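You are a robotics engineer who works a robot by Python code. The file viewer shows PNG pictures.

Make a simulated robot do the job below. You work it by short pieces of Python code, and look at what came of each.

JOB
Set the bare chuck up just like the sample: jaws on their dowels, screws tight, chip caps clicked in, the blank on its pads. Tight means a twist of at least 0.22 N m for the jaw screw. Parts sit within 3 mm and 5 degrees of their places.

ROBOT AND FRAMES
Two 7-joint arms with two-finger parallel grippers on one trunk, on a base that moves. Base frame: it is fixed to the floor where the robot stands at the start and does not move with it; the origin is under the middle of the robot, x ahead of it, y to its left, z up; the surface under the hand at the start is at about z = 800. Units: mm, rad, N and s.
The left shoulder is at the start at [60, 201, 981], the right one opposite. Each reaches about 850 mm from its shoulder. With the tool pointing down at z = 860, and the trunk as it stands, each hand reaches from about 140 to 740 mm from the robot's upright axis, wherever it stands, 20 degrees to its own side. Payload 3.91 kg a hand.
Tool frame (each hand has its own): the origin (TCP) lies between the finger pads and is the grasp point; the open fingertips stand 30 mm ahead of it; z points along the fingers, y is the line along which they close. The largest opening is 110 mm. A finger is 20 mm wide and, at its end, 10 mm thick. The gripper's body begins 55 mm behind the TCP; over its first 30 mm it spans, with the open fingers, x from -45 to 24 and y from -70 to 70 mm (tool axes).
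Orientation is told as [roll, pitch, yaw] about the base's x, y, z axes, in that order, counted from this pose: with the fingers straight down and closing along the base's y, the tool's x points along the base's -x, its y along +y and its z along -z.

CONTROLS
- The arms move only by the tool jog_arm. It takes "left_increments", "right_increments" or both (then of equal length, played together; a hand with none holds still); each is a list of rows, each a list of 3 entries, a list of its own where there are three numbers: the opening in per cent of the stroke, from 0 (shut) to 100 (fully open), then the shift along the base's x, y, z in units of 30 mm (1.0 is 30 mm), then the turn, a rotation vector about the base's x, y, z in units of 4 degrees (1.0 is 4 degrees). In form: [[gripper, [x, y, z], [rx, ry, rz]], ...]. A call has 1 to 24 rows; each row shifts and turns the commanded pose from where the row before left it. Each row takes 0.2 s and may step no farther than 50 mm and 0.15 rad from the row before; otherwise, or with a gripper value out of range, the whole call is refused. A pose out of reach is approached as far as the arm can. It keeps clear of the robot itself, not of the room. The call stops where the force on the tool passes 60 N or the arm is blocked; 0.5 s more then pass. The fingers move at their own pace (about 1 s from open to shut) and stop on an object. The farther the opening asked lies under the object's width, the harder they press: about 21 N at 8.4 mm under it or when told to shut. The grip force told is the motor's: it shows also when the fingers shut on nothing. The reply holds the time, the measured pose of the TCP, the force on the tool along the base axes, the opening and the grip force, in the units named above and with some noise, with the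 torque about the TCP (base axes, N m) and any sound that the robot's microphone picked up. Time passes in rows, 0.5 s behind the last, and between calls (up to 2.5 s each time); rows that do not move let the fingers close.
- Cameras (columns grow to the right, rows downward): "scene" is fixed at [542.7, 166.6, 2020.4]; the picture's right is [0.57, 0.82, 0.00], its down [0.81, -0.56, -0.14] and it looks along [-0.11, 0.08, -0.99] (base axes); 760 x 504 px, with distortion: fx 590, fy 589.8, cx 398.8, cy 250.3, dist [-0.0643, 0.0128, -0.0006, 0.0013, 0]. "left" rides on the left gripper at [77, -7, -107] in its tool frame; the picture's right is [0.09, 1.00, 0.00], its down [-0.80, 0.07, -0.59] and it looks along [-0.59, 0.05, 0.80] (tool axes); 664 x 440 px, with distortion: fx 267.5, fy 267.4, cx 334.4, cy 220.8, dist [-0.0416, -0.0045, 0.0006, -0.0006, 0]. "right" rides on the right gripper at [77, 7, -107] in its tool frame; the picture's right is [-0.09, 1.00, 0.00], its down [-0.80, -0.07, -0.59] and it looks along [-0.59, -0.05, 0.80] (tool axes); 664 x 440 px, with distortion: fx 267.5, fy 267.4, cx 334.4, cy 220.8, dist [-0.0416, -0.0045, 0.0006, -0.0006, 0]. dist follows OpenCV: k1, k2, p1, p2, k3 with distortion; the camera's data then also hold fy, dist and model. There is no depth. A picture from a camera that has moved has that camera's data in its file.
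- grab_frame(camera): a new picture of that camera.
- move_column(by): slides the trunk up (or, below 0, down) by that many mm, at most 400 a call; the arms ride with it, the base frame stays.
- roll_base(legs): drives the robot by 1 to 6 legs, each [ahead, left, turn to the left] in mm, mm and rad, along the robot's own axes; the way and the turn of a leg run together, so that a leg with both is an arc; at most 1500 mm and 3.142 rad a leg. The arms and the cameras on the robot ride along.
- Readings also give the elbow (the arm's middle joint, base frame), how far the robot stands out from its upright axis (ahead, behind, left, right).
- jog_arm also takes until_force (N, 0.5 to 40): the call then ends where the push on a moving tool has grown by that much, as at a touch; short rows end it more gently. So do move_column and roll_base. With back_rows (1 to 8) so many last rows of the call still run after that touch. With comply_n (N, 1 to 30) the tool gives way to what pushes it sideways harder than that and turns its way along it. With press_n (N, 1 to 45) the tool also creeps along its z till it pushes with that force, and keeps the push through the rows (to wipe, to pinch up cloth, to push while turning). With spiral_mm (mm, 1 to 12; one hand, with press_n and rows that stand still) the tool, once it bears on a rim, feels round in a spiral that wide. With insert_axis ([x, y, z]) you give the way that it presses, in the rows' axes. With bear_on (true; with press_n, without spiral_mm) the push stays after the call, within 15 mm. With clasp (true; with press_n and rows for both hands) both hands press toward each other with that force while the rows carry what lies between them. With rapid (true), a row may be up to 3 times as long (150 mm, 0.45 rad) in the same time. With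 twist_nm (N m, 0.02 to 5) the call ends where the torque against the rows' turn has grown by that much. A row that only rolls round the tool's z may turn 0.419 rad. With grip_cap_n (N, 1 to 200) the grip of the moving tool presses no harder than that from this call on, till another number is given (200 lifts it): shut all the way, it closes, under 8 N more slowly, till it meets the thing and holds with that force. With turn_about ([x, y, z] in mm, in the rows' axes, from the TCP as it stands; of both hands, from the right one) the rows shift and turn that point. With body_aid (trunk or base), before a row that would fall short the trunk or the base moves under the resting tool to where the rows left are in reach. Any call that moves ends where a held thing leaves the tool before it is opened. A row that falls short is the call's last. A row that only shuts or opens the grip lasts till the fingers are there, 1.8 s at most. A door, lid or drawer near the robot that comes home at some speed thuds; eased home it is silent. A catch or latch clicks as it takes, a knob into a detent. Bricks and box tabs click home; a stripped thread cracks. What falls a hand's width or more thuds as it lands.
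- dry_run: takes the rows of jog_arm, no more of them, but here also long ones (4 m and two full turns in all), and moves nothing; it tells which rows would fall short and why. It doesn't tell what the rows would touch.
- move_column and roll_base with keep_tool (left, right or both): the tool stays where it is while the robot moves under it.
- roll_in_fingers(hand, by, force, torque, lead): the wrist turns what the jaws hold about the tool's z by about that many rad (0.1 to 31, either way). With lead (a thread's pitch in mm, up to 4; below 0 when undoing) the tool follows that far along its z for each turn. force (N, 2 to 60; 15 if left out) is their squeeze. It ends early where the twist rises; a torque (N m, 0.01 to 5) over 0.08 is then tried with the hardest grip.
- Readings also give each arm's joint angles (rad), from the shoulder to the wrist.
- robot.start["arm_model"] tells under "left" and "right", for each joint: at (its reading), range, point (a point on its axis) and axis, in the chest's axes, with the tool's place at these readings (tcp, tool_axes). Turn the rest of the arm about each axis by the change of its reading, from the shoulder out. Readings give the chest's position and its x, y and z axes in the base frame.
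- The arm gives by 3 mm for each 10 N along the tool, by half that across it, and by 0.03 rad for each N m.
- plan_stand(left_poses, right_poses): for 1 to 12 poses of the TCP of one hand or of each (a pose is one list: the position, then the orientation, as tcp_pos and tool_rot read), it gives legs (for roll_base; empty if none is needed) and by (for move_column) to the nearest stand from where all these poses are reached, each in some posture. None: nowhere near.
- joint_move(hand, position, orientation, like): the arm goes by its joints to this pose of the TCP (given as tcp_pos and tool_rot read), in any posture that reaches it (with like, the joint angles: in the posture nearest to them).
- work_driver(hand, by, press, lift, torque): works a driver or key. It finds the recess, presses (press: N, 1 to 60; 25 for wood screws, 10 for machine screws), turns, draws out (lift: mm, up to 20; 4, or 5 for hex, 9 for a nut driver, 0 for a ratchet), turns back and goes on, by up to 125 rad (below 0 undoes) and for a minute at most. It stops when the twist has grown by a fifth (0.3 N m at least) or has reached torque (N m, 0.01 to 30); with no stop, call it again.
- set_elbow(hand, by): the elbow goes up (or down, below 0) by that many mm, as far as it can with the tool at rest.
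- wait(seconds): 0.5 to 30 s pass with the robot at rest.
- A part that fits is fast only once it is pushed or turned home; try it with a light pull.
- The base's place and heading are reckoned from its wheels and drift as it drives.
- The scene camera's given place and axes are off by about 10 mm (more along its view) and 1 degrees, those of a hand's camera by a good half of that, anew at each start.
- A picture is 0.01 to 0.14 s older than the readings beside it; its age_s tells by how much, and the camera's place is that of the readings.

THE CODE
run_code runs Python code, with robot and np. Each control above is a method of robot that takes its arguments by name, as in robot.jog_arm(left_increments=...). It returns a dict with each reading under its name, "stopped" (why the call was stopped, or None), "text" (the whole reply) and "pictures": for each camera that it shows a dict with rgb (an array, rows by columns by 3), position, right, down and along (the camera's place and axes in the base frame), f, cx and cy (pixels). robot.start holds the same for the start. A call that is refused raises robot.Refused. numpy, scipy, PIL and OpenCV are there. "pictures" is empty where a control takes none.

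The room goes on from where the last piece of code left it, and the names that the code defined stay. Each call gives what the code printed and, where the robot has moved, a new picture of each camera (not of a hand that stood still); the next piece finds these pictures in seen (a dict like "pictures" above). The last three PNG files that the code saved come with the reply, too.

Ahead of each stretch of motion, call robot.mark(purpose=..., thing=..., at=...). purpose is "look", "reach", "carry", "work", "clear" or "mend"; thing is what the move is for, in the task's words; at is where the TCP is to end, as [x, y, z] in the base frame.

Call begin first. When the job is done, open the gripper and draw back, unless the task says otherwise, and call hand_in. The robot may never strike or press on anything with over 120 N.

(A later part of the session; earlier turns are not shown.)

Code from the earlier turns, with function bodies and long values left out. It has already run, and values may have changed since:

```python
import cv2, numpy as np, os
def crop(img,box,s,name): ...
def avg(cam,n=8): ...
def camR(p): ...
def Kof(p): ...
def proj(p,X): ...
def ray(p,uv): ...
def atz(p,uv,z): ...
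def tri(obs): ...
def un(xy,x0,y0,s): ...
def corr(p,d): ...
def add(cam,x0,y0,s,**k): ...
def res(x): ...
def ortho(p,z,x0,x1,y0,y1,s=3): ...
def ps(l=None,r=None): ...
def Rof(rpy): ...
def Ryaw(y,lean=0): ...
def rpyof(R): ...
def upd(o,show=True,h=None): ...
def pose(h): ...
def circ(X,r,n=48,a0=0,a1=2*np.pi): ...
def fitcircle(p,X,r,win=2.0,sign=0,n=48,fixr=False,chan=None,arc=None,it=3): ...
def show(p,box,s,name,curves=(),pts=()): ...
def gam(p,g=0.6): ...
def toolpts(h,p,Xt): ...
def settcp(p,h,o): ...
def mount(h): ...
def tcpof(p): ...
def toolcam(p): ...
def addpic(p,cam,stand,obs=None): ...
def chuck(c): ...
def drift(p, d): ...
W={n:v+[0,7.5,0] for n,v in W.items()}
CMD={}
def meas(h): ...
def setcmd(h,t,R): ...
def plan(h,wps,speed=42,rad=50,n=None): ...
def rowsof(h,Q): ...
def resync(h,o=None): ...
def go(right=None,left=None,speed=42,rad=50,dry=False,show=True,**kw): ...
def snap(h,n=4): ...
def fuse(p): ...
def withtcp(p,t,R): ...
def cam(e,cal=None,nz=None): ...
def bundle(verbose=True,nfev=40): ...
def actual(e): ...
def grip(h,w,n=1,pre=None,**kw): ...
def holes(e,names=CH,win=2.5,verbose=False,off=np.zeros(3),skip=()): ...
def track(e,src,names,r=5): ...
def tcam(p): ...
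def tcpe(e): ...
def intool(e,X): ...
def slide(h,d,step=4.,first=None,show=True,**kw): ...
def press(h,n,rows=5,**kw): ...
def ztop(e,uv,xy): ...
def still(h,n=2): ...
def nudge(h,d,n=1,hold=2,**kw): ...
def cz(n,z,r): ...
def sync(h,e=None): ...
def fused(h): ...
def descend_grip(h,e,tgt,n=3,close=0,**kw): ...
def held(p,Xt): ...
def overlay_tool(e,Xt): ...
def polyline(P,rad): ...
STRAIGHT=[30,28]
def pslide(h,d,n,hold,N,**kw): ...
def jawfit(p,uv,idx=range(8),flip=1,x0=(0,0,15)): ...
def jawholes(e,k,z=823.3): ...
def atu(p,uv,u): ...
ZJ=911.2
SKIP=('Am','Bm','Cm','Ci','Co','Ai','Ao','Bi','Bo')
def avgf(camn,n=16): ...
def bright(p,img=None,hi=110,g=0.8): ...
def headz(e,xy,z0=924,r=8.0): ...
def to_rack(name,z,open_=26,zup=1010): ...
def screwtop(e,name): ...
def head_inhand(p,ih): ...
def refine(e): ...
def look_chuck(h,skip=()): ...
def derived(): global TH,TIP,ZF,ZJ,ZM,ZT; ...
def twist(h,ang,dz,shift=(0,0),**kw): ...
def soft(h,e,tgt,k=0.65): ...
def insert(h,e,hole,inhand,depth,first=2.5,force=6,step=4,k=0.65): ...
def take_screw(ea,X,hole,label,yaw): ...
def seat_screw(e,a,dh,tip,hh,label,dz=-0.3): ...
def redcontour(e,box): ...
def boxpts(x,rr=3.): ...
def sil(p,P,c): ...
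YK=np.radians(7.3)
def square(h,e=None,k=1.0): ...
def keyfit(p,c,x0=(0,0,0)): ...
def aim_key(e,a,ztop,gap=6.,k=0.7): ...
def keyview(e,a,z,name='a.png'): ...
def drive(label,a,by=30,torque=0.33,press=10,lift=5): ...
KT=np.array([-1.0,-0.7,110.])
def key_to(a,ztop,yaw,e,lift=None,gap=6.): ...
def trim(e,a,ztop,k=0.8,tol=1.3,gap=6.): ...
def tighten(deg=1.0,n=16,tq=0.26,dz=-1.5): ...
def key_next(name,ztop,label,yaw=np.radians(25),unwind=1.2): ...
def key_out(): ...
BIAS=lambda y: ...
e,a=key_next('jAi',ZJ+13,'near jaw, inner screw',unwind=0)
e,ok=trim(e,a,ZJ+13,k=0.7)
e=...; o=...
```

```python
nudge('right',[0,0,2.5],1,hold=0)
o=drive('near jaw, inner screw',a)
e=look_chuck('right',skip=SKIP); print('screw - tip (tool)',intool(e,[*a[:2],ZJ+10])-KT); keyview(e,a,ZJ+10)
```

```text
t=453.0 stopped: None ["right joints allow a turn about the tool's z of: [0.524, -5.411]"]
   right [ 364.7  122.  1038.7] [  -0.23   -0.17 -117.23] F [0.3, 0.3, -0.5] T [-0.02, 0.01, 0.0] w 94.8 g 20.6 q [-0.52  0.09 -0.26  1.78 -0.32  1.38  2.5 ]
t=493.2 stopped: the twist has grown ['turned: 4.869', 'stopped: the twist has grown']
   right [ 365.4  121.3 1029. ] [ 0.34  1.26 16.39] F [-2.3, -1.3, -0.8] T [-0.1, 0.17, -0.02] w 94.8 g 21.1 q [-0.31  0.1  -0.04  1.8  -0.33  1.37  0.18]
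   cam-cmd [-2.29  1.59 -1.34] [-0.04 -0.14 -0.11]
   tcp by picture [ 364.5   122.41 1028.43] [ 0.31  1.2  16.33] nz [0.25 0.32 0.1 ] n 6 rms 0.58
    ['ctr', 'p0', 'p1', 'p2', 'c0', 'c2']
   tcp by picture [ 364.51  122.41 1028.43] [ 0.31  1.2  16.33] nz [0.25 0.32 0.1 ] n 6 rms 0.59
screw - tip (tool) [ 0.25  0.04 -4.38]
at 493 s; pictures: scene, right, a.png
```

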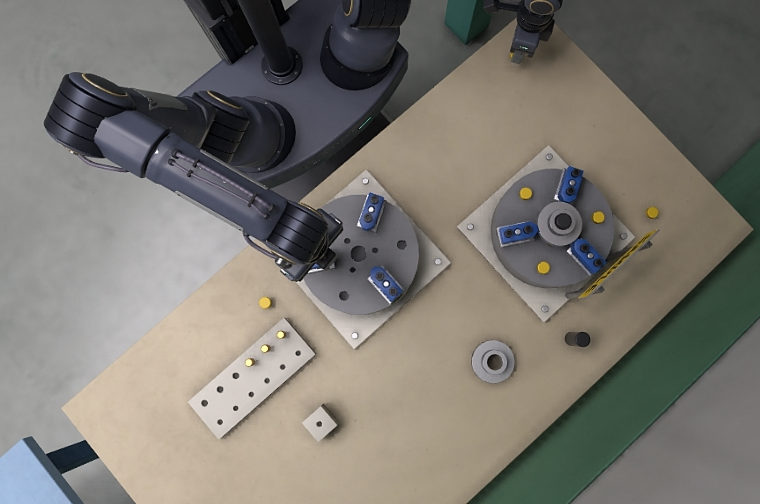

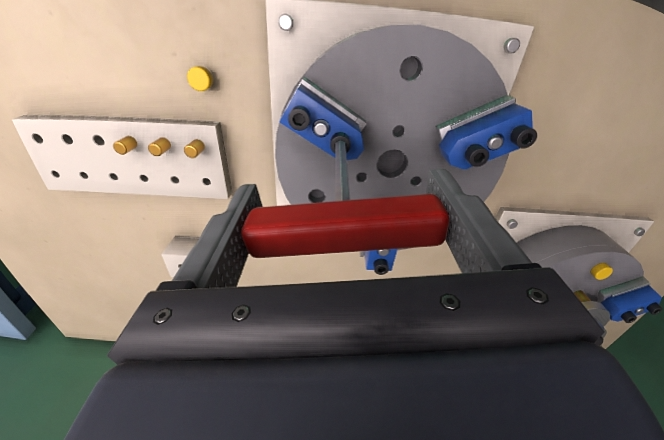

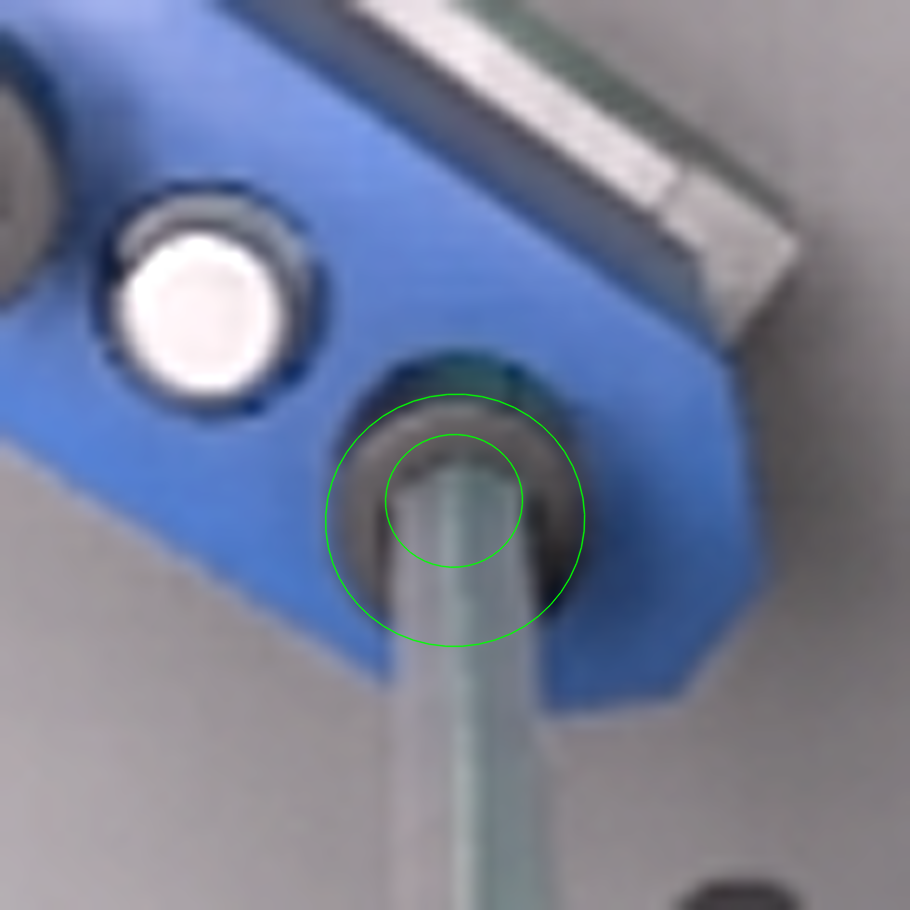

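```python
def finish_screw():
    o=tighten(tq=0.28,deg=1.2,dz=-0.8); assert o['stopped'] and 'torque' in o['stopped']; key_out()
def do_screw(name,ztop,label,yaw=np.radians(25)):
    e,a=key_next(name,ztop,label,yaw=yaw,unwind=0)
    e,ok=trim(e,a,ztop,k=0.65,tol=1.5)
    if not ok: return e,a,None
    o=drive(label,a)
    e=look_chuck('right',skip=SKIP); v=intool(e,[*a[:2],ZJ+10])-KT; print('screw - tip (tool)',v); keyview(e,a,ZJ+10)
    return e,a,o
finish_screw()
e,a,o=do_screw('jAo',ZJ+13,'near jaw, outer screw')
```

```text
t=495.6 stopped: stopped in row 11 (right hand): the torque grew by the amount asked; the commanded pose is now the measured one ["right joints allow a turn about the tool's z of: [2.618, -3.316]", 'stopped in row 11 (right hand): the torque grew by the amount asked; the commanded pose is now the measured one']
   right [ 365.2  121.6 1027.9] [0.17 0.74 7.33] F [-1.1, 1.1, -1.4] T [0.07, 0.03, 0.19] w 94.8 g 21.1 q [-0.31  0.09 -0.05  1.81 -0.34  1.36  0.34]
   turned 8.99786609072286
t=496.6 stopped: None ["right joints allow a turn about the tool's z of: [2.618, -3.316]"]
   right [ 364.   122.8 1035.4] [0.11 0.69 8.19] F [0.3, -0.3, -0.4] T [-0.01, 0.0, 0.01] w 94.8 g 21.3 q [-0.32  0.09 -0.04  1.79 -0.33  1.39  0.32]
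t=498.3 stopped: None ["right joints allow a turn about the tool's z of: [2.967, -2.793]"]
   right [ 347.9   86.4 1041.6] [ 0.06 -0.29 25.1 ] F [-0.2, -0.9, -0.9] T [0.01, -0.04, -0.03] w 94.8 g 20.3 q [-0.27 -0.01 -0.07  1.83 -0.35  1.4  -0.05]
   meas-cmd [ 0.7  -0.82 -0.21] [ 0.17 -0.24  0.1 ]
   cam-cmd [ 0.95 -1.25  0.01] [ 0.11 -0.3  -0.13]
   tcp by picture [ 347.93   86.64 1041.72] [ 0.03 -0.29 24.94] nz [-0.09  0.45  0.01] n 4 rms 0.77
    ['ctr', 'p0', 'p2', 'c0']
   tcp by picture [ 347.93   86.64 1041.74] [ 0.03 -0.29 24.94] nz [-0.1   0.45  0.03] n 4 rms 0.77
screw - tip (tool) [0.99 0.78 5.93]
t=556.5 stopped: None ['turned: 7.522']
   right [ 346.9   87.1 1035.9] [   0.29    0.46 -112.99] F [-0.2, -0.1, -0.5] T [0.02, 0.01, 0.0] w 94.8 g 20.7 q [-0.19 -0.01  0.01  1.85 -0.35  1.37  2.36]
   cam-cmd [-0.7   0.69  0.12] [-0.18 -0.07 -0.15]
   tcp by picture [ 347.33   87.29 1036.55] [   0.37    0.39 -113.04] nz [ 0.78 -0.15  0.59] n 4 rms 0.66
    ['p0', 'p2', 'c0', 'c2']
   tcp by picture [ 347.32   87.29 1036.55] [   0.37    0.39 -113.04] nz [ 0.77 -0.15  0.59] n 4 rms 0.66
screw - tip (tool) [0.38 1.08 3.74]
at 557 s; pictures: scene, right, b.png, a.png
```

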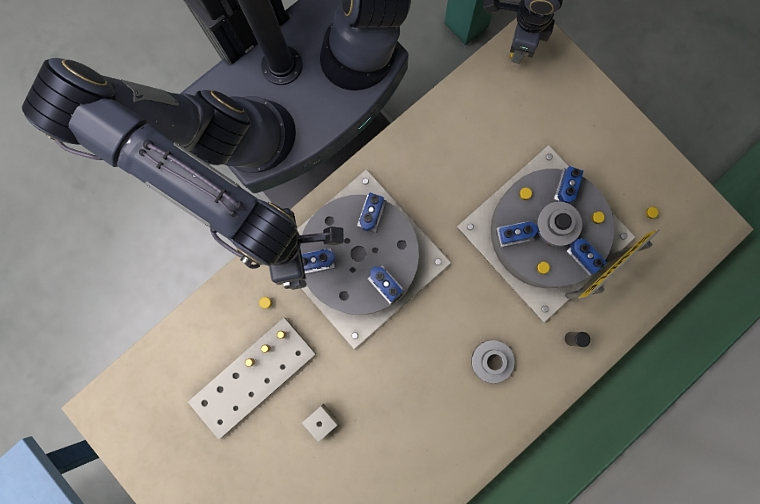

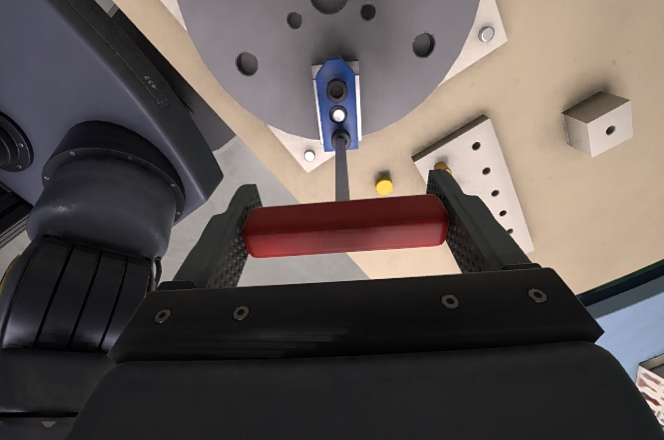

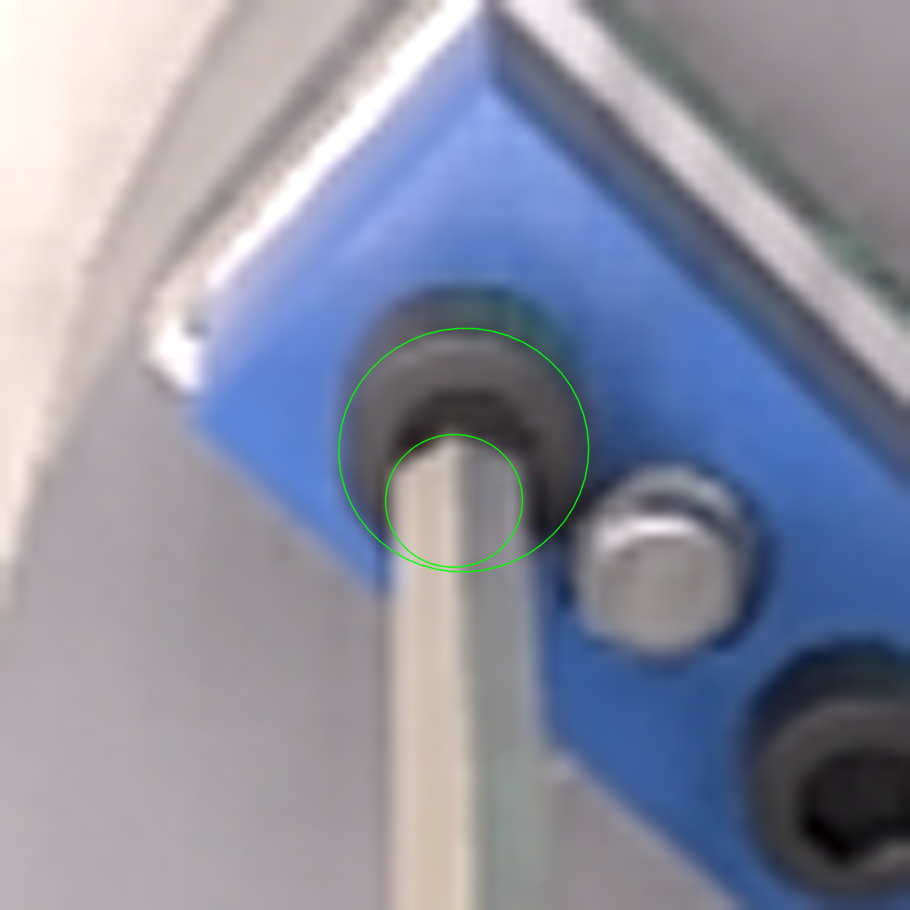

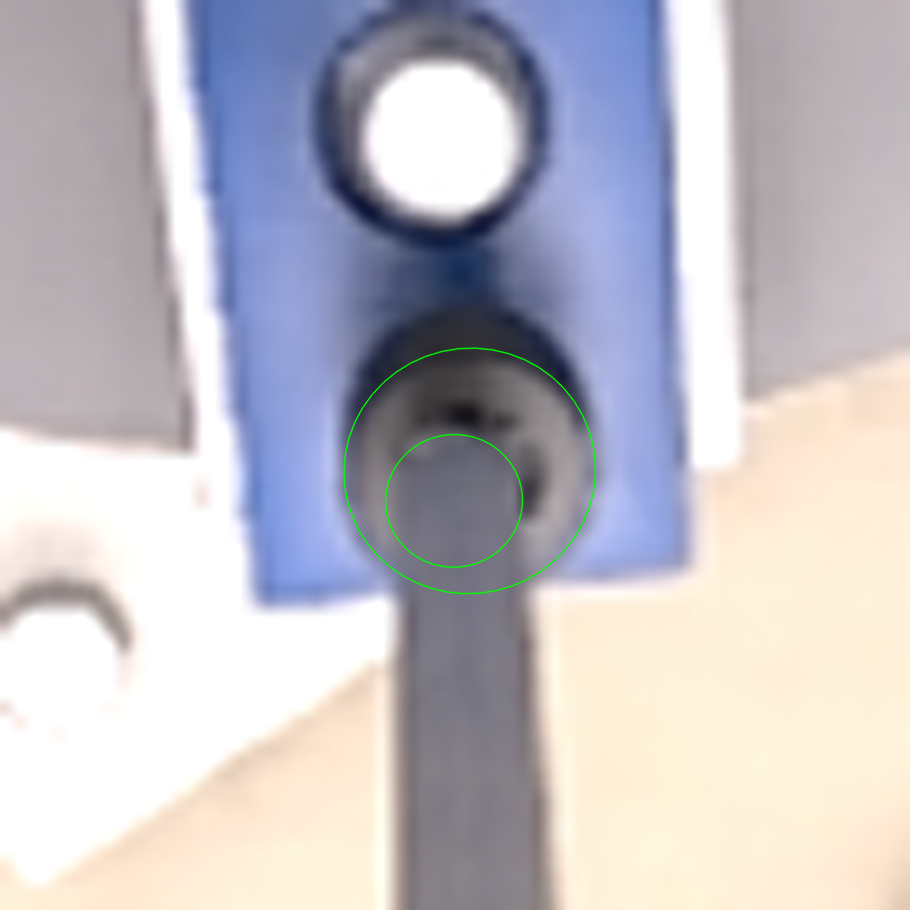

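```python
def again(e,a,label):
    t,R=tcpe(e); v=intool(e,[*a[:2],ZJ+11])-KT; d=R@np.array([v[0]*.5,v[1]*.5,min(0,v[2]-5)])
    nudge('right',d,1,hold=0); o=drive(label,a)
    e=look_chuck('right',skip=SKIP); v=intool(e,[*a[:2],ZJ+10])-KT; print('screw - tip (tool)',v); keyview(e,a,ZJ+10); return e,o,v
e,o,v=again(e,a,'near jaw, outer screw')
```

```text
t=556.9 stopped: None ["right joints allow a turn about the tool's z of: [0.524, -5.236]"]
   right [ 347.3   85.5 1037.6] [   0.29    0.46 -112.99] F [-0.7, 0.7, -0.5] T [-0.02, -0.01, -0.04] w 94.8 g 20.5 q [-0.19 -0.01  0.01  1.85 -0.35  1.38  2.36]
t=603.8 stopped: the twist has grown ['turned: 0.925', 'stopped: the twist has grown']
   right [ 348.    87.5 1029.5] [  0.23   0.17 -65.2 ] F [-0.4, -0.5, -1.1] T [0.03, 0.02, 0.0] w 94.8 g 20.8 q [-0.17 -0.    0.02  1.87 -0.35  1.35  1.52]
   cam-cmd [-1.7   0.75 -1.8 ] [-0.16 -0.13  0.02]
   tcp by picture [ 348.18   87.5  1028.42] [  0.26   0.06 -65.21] nz [ 1.03 -0.38 -0.18] n 4 rms 0.34
    ['ctr', 'p0', 'p2', 'c2']
   tcp by picture [ 348.17   87.5  1028.45] [  0.26   0.06 -65.22] nz [ 1.02 -0.38 -0.15] n 4 rms 0.33
screw - tip (tool) [ 0.34  0.23 -4.37]
at 604 s; pictures: scene, right, a.png
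```

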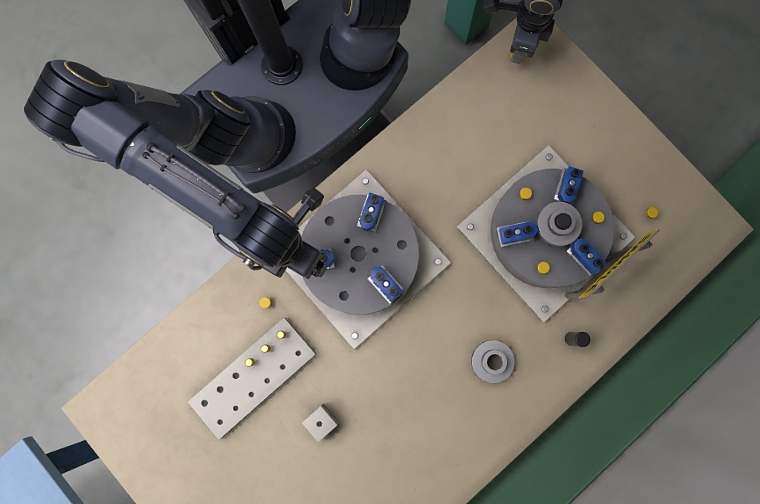

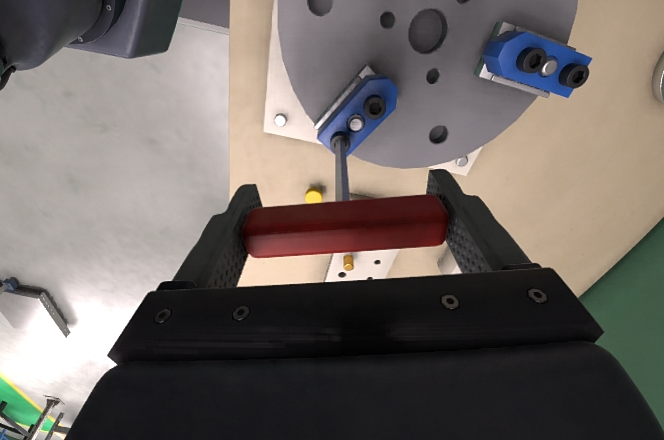

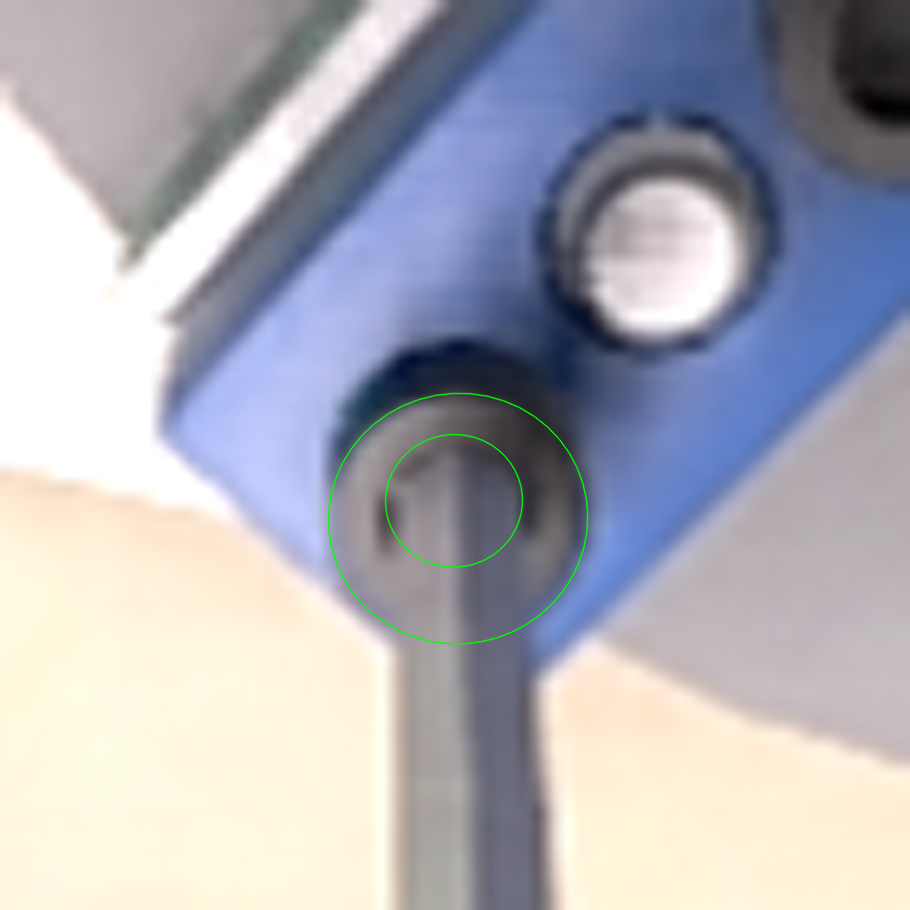

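```python
finish_screw()
e,a,o=do_screw('jBi',ZJ+13.3,'left jaw, inner screw')
```

```text
t=606.0 stopped: stopped in row 9 (right hand): the torque grew by the amount asked; the commanded pose is now the measured one ["right joints allow a turn about the tool's z of: [1.222, -4.538]", 'stopped in row 9 (right hand): the torque grew by the amount asked; the commanded pose is now the measured one']
   right [ 348.1   87.7 1029.3] [  0.11   0.11 -72.48] F [-0.7, 0.7, -2.1] T [0.11, 0.05, 0.09] w 94.8 g 20.9 q [-0.17  0.    0.02  1.87 -0.35  1.35  1.65]
   turned 7.2846409310148985
t=607.1 stopped: None ["right joints allow a turn about the tool's z of: [1.222, -4.538]"]
   right [ 348.9   88.3 1034.5] [  0.06   0.17 -71.51] F [-0.3, 0.3, -0.8] T [0.02, -0.06, 0.01] w 94.8 g 21.0 q [-0.17 -0.    0.02  1.85 -0.35  1.38  1.63]
t=610.6 stopped: None ["right joints allow a turn about the tool's z of: [2.618, -3.491]"]
   right [ 346.3  232.4 1042.3] [ 0.17 -0.29 25.04] F [0.1, 0.0, -1.5] T [0.0, -0.03, 0.01] w 94.8 g 20.9 q [-0.33  0.23  0.28  1.73 -0.35  1.4   0.38]
   meas-cmd [-1.45 -3.17  0.19] [ 0.28 -0.19  0.04]
   cam-cmd [-1.48 -3.03  0.49] [ 0.36 -0.19  0.03]
   tcp by picture [ 346.27  233.11 1043.02] [ 0.21 -0.3  25.09] nz [-0.02  0.64  0.57] n 6 rms 0.68
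    ['ctr', 'p0', 'p1', 'p2', 'c0', 'c2']
   tcp by picture [ 346.27  233.11 1043.03] [ 0.21 -0.3  25.09] nz [-0.01  0.63  0.57] n 6 rms 0.65
screw - tip (tool) [-1.76  1.17  6.93]
t=611.1 stopped: None ["right joints allow a turn about the tool's z of: [2.618, -3.491]"]
   right [ 345.6  233.3 1043. ] [ 0.17 -0.17 25.04] F [0.4, 0.5, -0.6] T [0.0, -0.03, -0.03] w 94.8 g 21.0 q [-0.33  0.24  0.28  1.73 -0.35  1.4   0.38]
   cam-cmd [-2.63 -3.07  1.21] [ 0.35 -0.21 -0.01]
   tcp by picture [ 346.43  234.31 1043.13] [ 0.2  -0.27 25.08] nz [ 0.71  0.82 -0.04] n 5 rms 0.60
    ['ctr', 'p0', 'p1', 'p2', 'c2']
   tcp by picture [ 346.44  234.3  1043.11] [ 0.2  -0.27 25.08] nz [ 0.72  0.82 -0.06] n 5 rms 0.60
screw - tip (tool) [-1.16  0.19  7.01]
t=668.4 stopped: None ['turned: 11.572']
   right [ 350.9  234.  1035.1] [ -0.17   0.57 -93.56] F [-0.2, -0.4, -0.5] T [-0.01, 0.01, -0.01] w 94.8 g 20.8 q [-0.62  0.24 -0.08  1.74 -0.28  1.35  2.37]
   cam-cmd [-1.58  1.32 -0.07] [ 0.03  0.1  -0.02]
   tcp by picture [ 349.99  234.5  1035.44] [ -0.23   0.58 -93.57] nz [-0.12 -0.16  0.37] n 5 rms 1.01
    ['p0', 'p1', 'p2', 'c0', 'c1']
   tcp by picture [ 349.99  234.5  1035.42] [ -0.23   0.58 -93.57] nz [-0.12 -0.17  0.35] n 5 rms 1.00
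screw - tip (tool) [0.65 0.06 2.61]
at 668 s; pictures: scene, right, b.png, a.png
```

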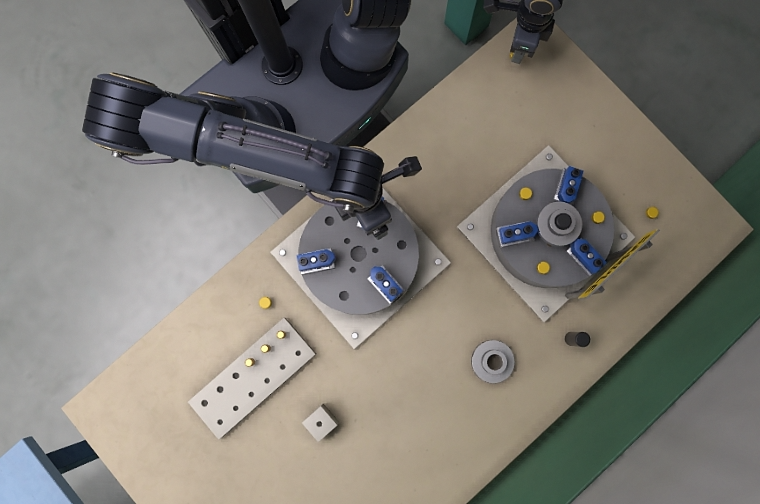

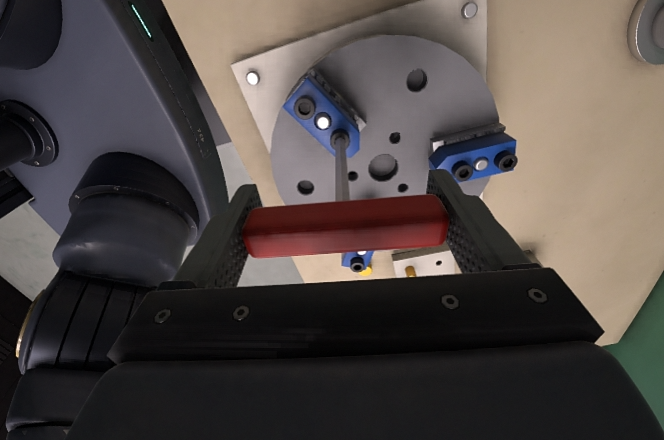

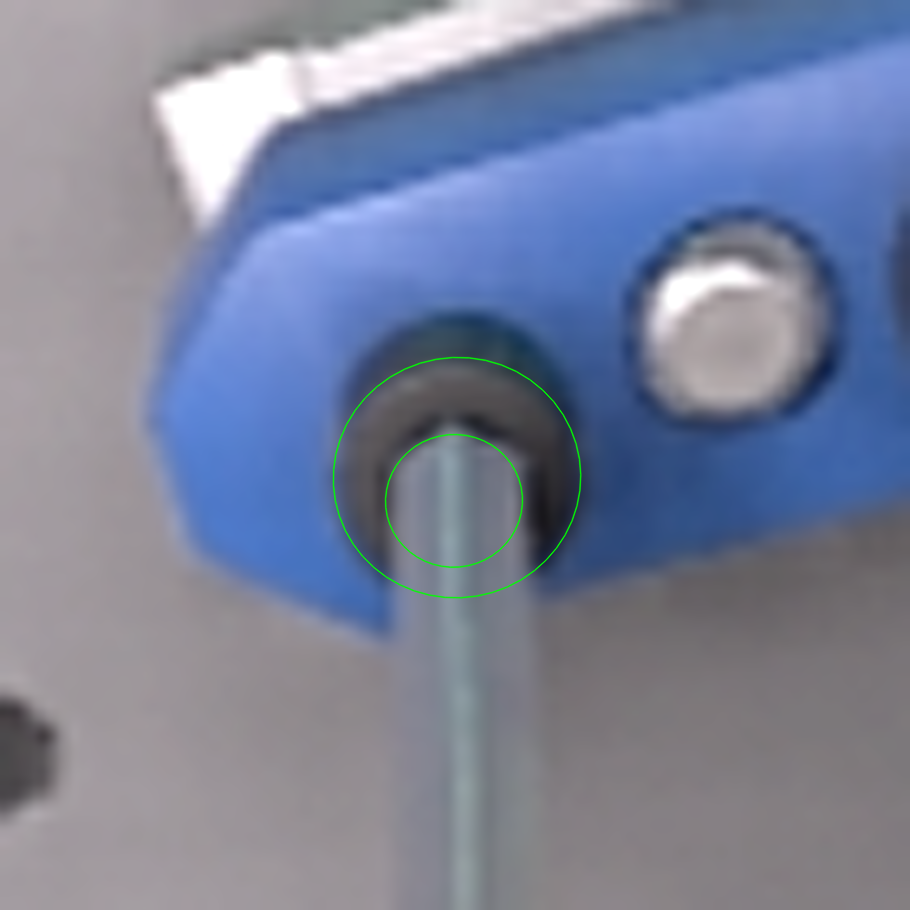

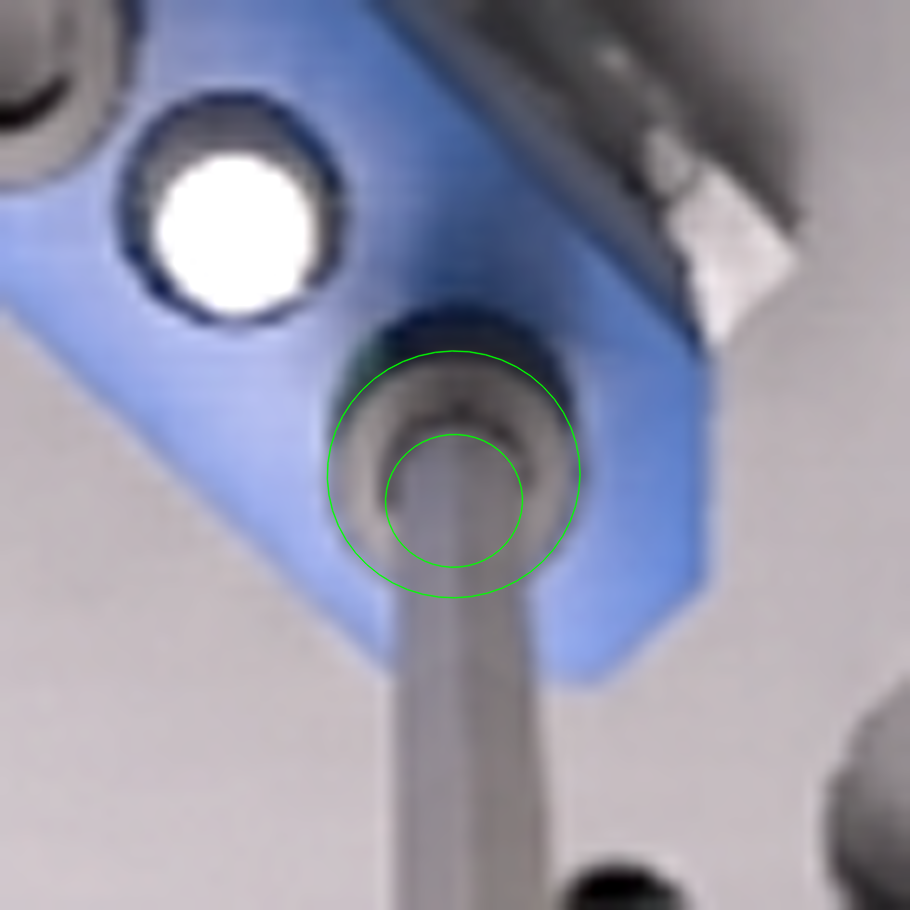

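```python
KT=np.array([0.0,-0.6,110.])
e,o,v=again(e,a,'left jaw, inner screw')
if o['stopped'] and 'twist' in o['stopped'] and -5.5<v[2]<-3:
    finish_screw()
    e,a,o=do_screw('jBo',ZJ+13.3,'left jaw, outer screw')
```

```text
t=668.9 stopped: None ["right joints allow a turn about the tool's z of: [0.698, -5.585]"]
   right [ 350.2  233.8 1039. ] [ -0.17   0.57 -93.56] F [0.2, 0.1, -1.1] T [-0.01, 0.0, 0.01] w 94.8 g 20.9 q [-0.62  0.24 -0.07  1.73 -0.28  1.36  2.37]
t=693.8 stopped: the twist has grown ['turned: 3.403', 'stopped: the twist has grown']
   right [ 349.9  235.1 1028.4] [ -0.23   0.57 -94.02] F [-0.9, 1.0, 0.3] T [0.04, 0.01, -0.03] w 94.8 g 20.6 q [-0.64  0.25 -0.1   1.76 -0.27  1.33  2.38]
   cam-cmd [-0.22  0.41 -0.62] [-0.1  -0.06 -0.12]
   tcp by picture [ 350.01  235.04 1028.07] [ -0.18   0.51 -94.08] nz [ 0.22 -0.27 -0.02] n 6 rms 0.89
    ['ctr', 'p0', 'p1', 'p2', 'c0', 'c1']
   tcp by picture [ 350.01  235.03 1028.08] [ -0.18   0.51 -94.08] nz [ 0.22 -0.27 -0.01] n 6 rms 0.88
screw - tip (tool) [-0.69 -0.14 -4.73]
t=695.5 stopped: stopped in row 7 (right hand): the torque grew by the amount asked; the commanded pose is now the measured one ["right joints allow a turn about the tool's z of: [0.524, -5.585]", 'stopped in row 7 (right hand): the torque grew by the amount asked; the commanded pose is now the measured one']
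   right [ 348.1  235.9 1027.9] [ -0.06   0.   -98.49] F [-0.3, 1.0, 0.3] T [0.02, 0.09, 0.15] w 94.8 g 21.2 q [-0.65  0.25 -0.11  1.76 -0.28  1.33  2.46]
   turned 4.410497347666266
t=696.6 stopped: None ["right joints allow a turn about the tool's z of: [0.524, -5.585]"]
   right [ 348.1  236.  1035.5] [  0.34   0.11 -97.12] F [0.1, 0.5, -0.8] T [0.0, -0.01, 0.0] w 94.8 g 20.6 q [-0.65  0.24 -0.1   1.75 -0.28  1.35  2.44]
t=700.8 stopped: None ["right joints allow a turn about the tool's z of: [2.618, -3.665]"]
   right [ 325.5  266.8 1044.1] [-0.06  0.23 24.92] F [0.3, -0.3, -0.9] T [0.01, 0.0, 0.03] w 94.8 g 21.6 q [-0.52  0.27  0.19  1.73 -0.32  1.4   0.47]
   meas-cmd [-0.35  0.7   1.99] [-0.15  0.18 -0.08]
   cam-cmd [-0.82  0.51  0.24] [-0.13 -0.01 -0.15]
   tcp by picture [ 326.19  266.63 1043.24] [-0.09  0.13 24.94] nz [ 0.93 -0.07  0.01] n 6 rms 0.65
    ['ctr', 'p0', 'p1', 'p2', 'c0', 'c2']
   tcp by picture [ 326.18  266.64 1043.27] [-0.09  0.13 24.94] nz [ 0.91 -0.06  0.04] n 6 rms 0.65
screw - tip (tool) [ 0.26 -0.17  7.16]
t=762.9 stopped: None ['turned: 2.461']
   right [ 326.2  264.3 1037.4] [ -0.17   1.26 -95.  ] F [0.5, 0.4, -0.7] T [0.03, 0.02, 0.03] w 94.8 g 20.8 q [-0.74  0.25 -0.1   1.76 -0.24  1.34  2.48]
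   cam-cmd [-0.7  -0.36  0.42] [-0.19  0.11 -0.13]
   tcp by picture [ 326.47  263.56 1037.75] [ -0.2    1.15 -95.06] nz [ 0.62 -0.56  0.14] n 2 rms 0.19
    ['p1', 'c1']
   tcp by picture [ 326.46  263.57 1037.75] [ -0.2    1.15 -95.06] nz [ 0.62 -0.55  0.14] n 2 rms 0.18
screw - tip (tool) [-0.36  0.47  4.96]
at 763 s; pictures: scene, right, b.png, a.png
```

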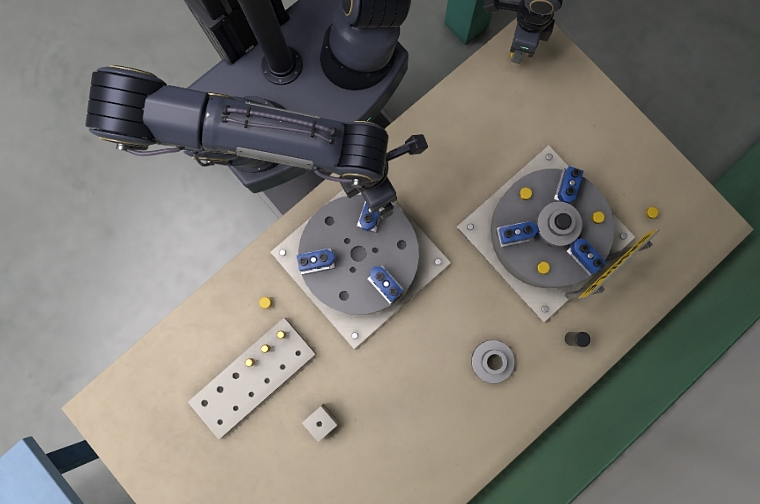

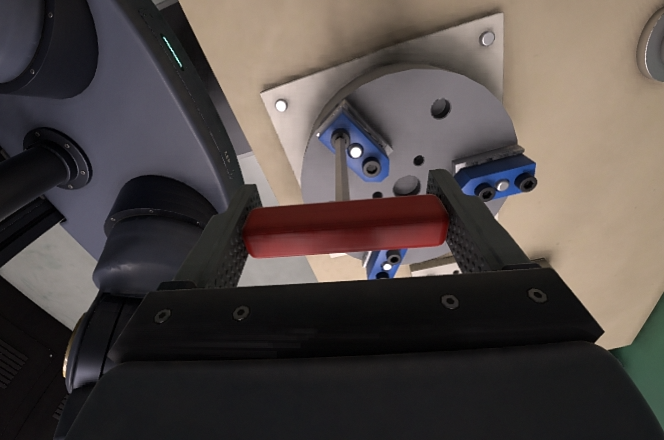

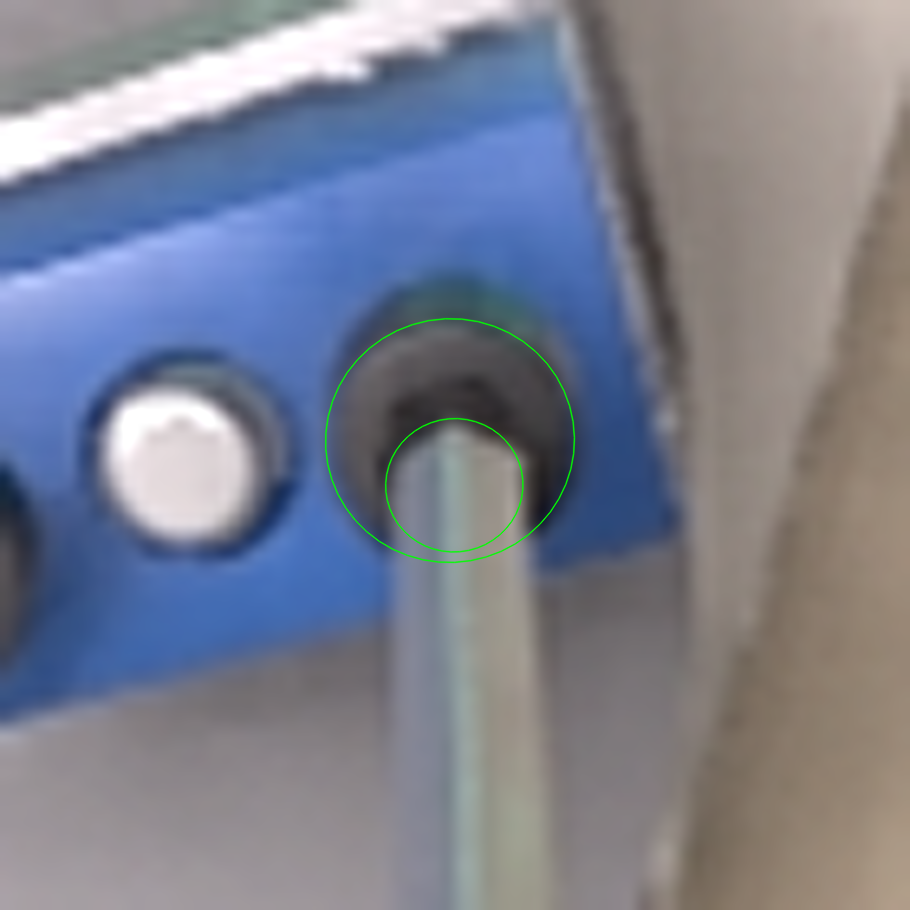

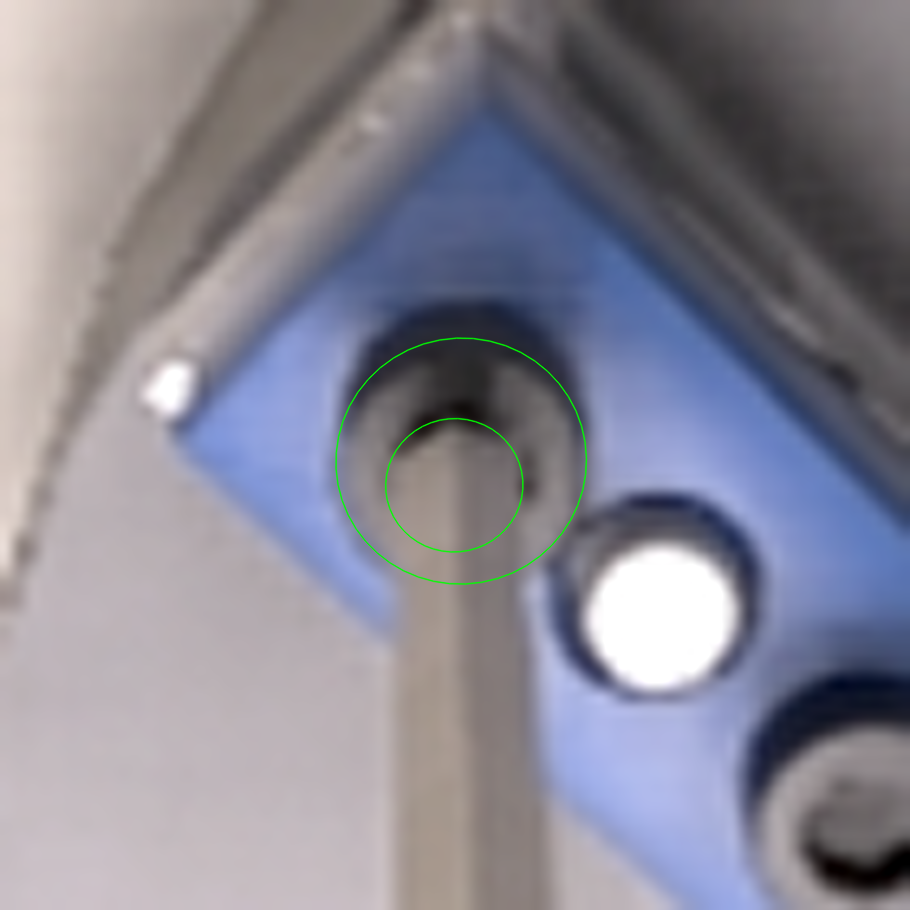

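```python
def again(e,a,label,ztop):
    t,R=tcpe(e); v=intool(e,[*a[:2],ztop])-KT; d=R@np.array([v[0]*.5,v[1]*.5,min(0,v[2]-5.5)])
    rv=np.cross(R[:,2],[0,0,-1.]); rv*=0.85
    o=upd(robot.jog_arm(right_increments=[[0,(d/30).tolist(),[0,0,0]],[0,[0,0,0],(np.degrees(rv)/4).tolist()]],turn_about=(R@KT).tolist()),True,'right'); resync('right')
    e=look_chuck('right',skip=SKIP); print('screw - tip (tool)',intool(e,[*a[:2],ztop])-KT); e,ok=trim(e,a,ztop,k=0.65,tol=1.6,gap=5.5); assert ok
    o=drive(label,a)
    e=look_chuck('right',skip=SKIP); v=intool(e,[*a[:2],ZJ+10])-KT; print('screw - tip (tool)',v); keyview(e,a,ZJ+10); return e,o,v
e,o,v=again(e,a,'left jaw, outer screw',ZJ+12.7)
```

```text
t=763.7 stopped: None ["right joints allow a turn about the tool's z of: [0.524, -5.76]"]
   right [ 325.6  266.4 1041.2] [ -0.06  -0.06 -95.11] F [0.7, 0.4, -1.1] T [0.02, -0.02, -0.04] w 94.8 g 21.0 q [-0.75  0.26 -0.1   1.74 -0.26  1.36  2.5 ]
   cam-cmd [-0.42 -0.16 -0.43] [-0.14 -0.04 -0.01]
   tcp by picture [ 326.18  266.79 1041.05] [ -0.01  -0.12 -95.13] nz [0.79 0.47 0.06] n 4 rms 1.06
    ['ctr', 'p0', 'p1', 'c1']
   tcp by picture [ 326.19  266.76 1041.  ] [ -0.02  -0.12 -95.12] nz [0.81 0.44 0.01] n 4 rms 1.07
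screw - tip (tool) [-0.97  0.64  5.49]
t=817.3 stopped: the twist has grown ['turned: 10.629', 'stopped: the twist has grown']
   right [ 325.9  266.2 1028.8] [ -0.4    0.17 -43.6 ] F [-1.2, 1.1, -0.1] T [0.05, 0.09, -0.02] w 94.8 g 21.1 q [-0.66  0.27  0.    1.76 -0.28  1.34  1.62]
   cam-cmd [ 0.35  1.14 -0.93] [ 0.1  -0.18 -0.05]
   tcp by picture [ 326.57  266.71 1028.36] [ -0.28   0.1  -43.61] nz [ 0.49 -0.07  0.03] n 3 rms 0.71
    ['c0', 'c1', 'c2']
   tcp by picture [ 326.57  266.71 1028.39] [ -0.28   0.1  -43.62] nz [ 0.49 -0.06  0.05] n 3 rms 0.69
screw - tip (tool) [-0.65 -0.04 -4.42]
at 817 s; pictures: scene, right, b.png, a.png
```

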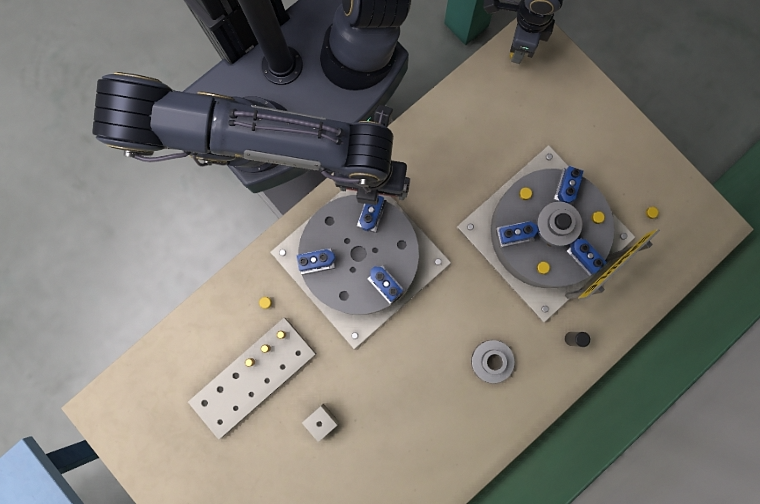

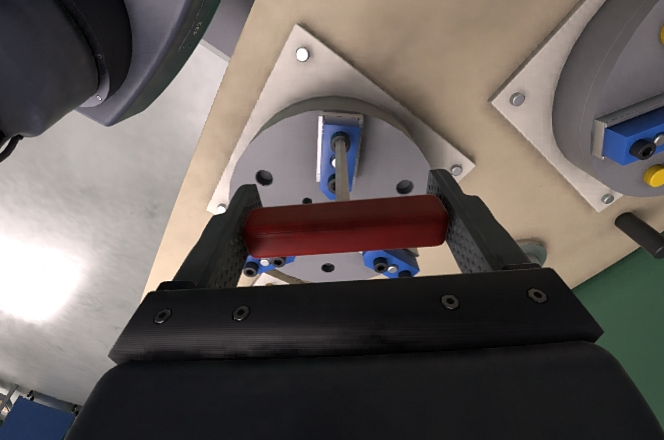

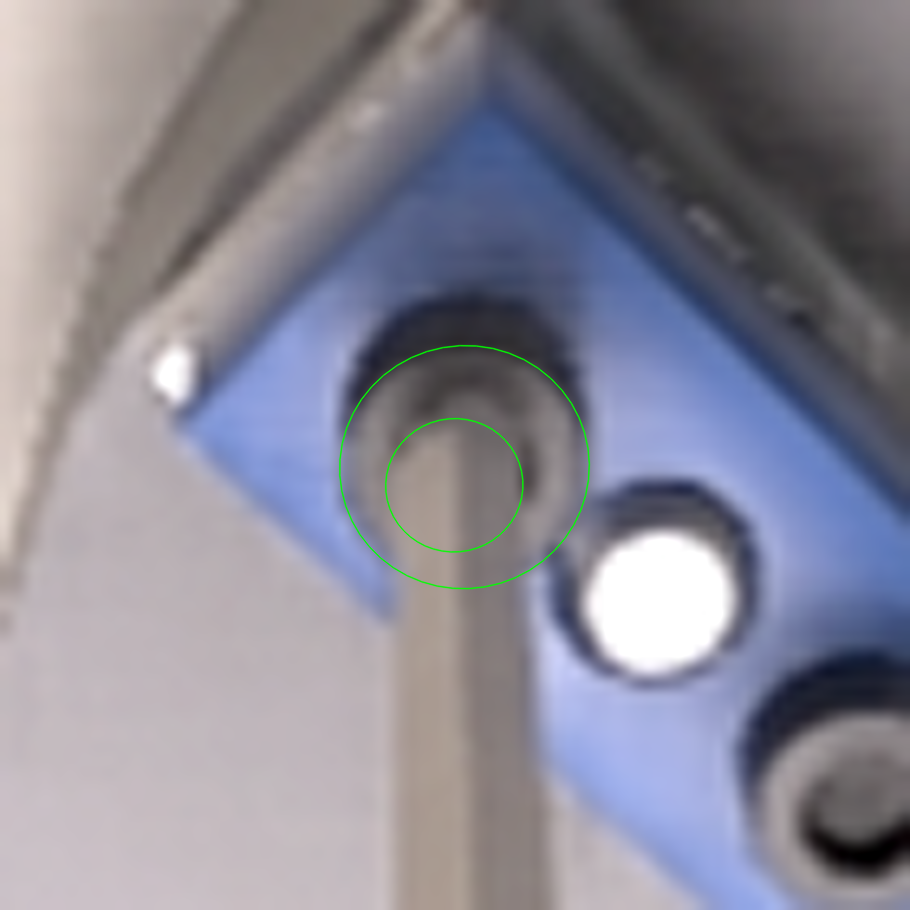

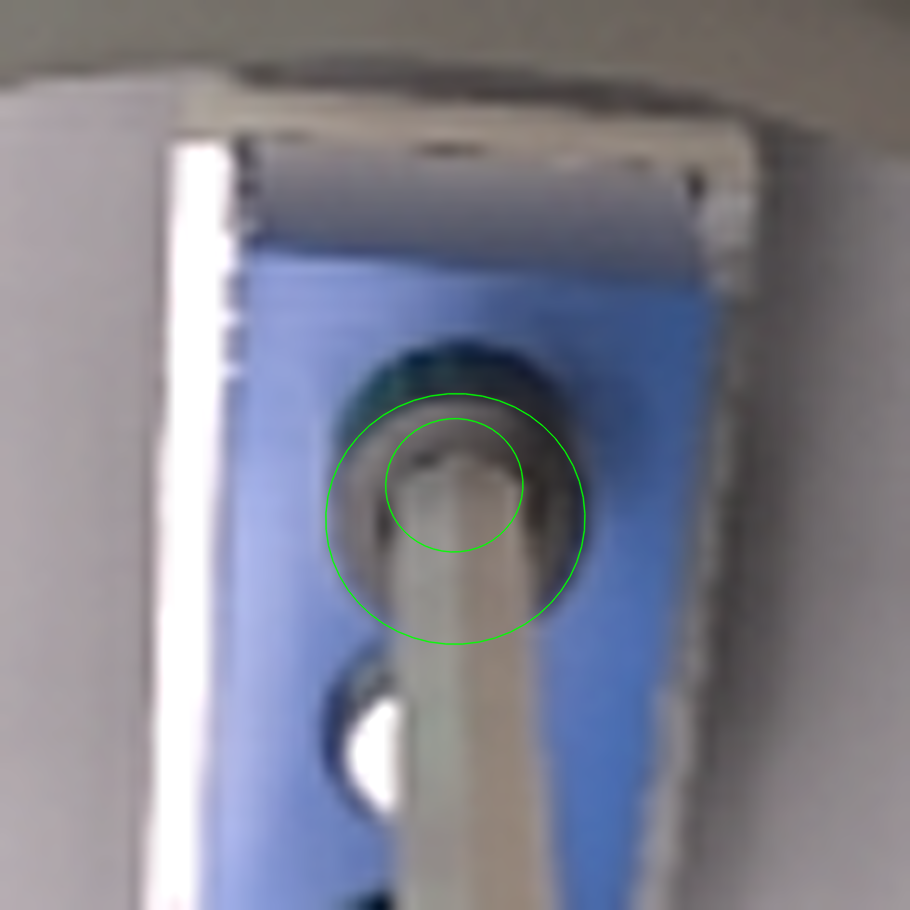

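```python
finish_screw()
sync('right'); CMD['right']['yl']=(rpyof(CMD['right']['R'])[2],0.); t=CMD['right']['t']
kh=W['kh2']; b=kh+[0,0,12]-Ryaw(YK)@KT
robot.mark(purpose='carry',thing='T-key back to its stand',at=[b[0],b[1],915.])
go(right=[(t[0],t[1],1085),(520,70,1075,YK),(b[0],b[1],1025),tuple(b)],rad=45,speed=40)
p=snap('right'); ek4=addpic(p,'R',1); print('hole - tip',intool(ek4,kh)-KT)
show(cam(ek4),(300,90,380,180),10,'a.png',curves=[circ(kh,6),overlay_tool(ek4,circ(KT,4.3))],pts=[W['ka'],W['kb']])
```

```text
t=820.1 stopped: stopped in row 12 (right hand): the torque grew by the amount asked; the commanded pose is now the measured one ["right joints allow a turn about the tool's z of: [1.222, -5.061]", 'stopped in row 12 (right hand): the torque grew by the amount asked; the commanded pose is now the measured one']
   right [ 326.1  267.9 1028.8] [ -0.57  -0.29 -54.26] F [-2.0, 0.8, -0.7] T [-0.01, 0.03, 0.21] w 94.8 g 20.8 q [-0.68  0.28 -0.02  1.76 -0.28  1.34  1.81]
   turned 10.633028181810456
t=821.3 stopped: None ["right joints allow a turn about the tool's z of: [1.222, -5.585]"]
   right [ 326.3  267.5 1036.1] [ -0.23  -0.17 -53.23] F [0.2, -0.1, -1.7] T [0.01, 0.01, 0.0] w 94.8 g 21.2 q [-0.68  0.27 -0.02  1.75 -0.28  1.36  1.79]
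t=826.0 stopped: None ["right joints allow a turn about the tool's z of: [3.491, -2.793]"]
   right [622.7 -71.3 967.5] [-0.11  0.06  6.99] F [-0.2, 0.7, -1.2] T [0.01, 0.0, 0.0] w 94.8 g 20.4 q [ 0.22  0.85 -0.09  0.62 -0.27  1.57 -0.3 ]
   meas-cmd [ 1.4  -1.59  1.39] [-0.12  0.04 -0.31]
   cam-cmd [-0.95 -2.58  0.95] [-0.15 -0.05 -0.45]
hole - tip [-0.06  2.39 13.16]
at 826 s; pictures: scene, right, a.png
```

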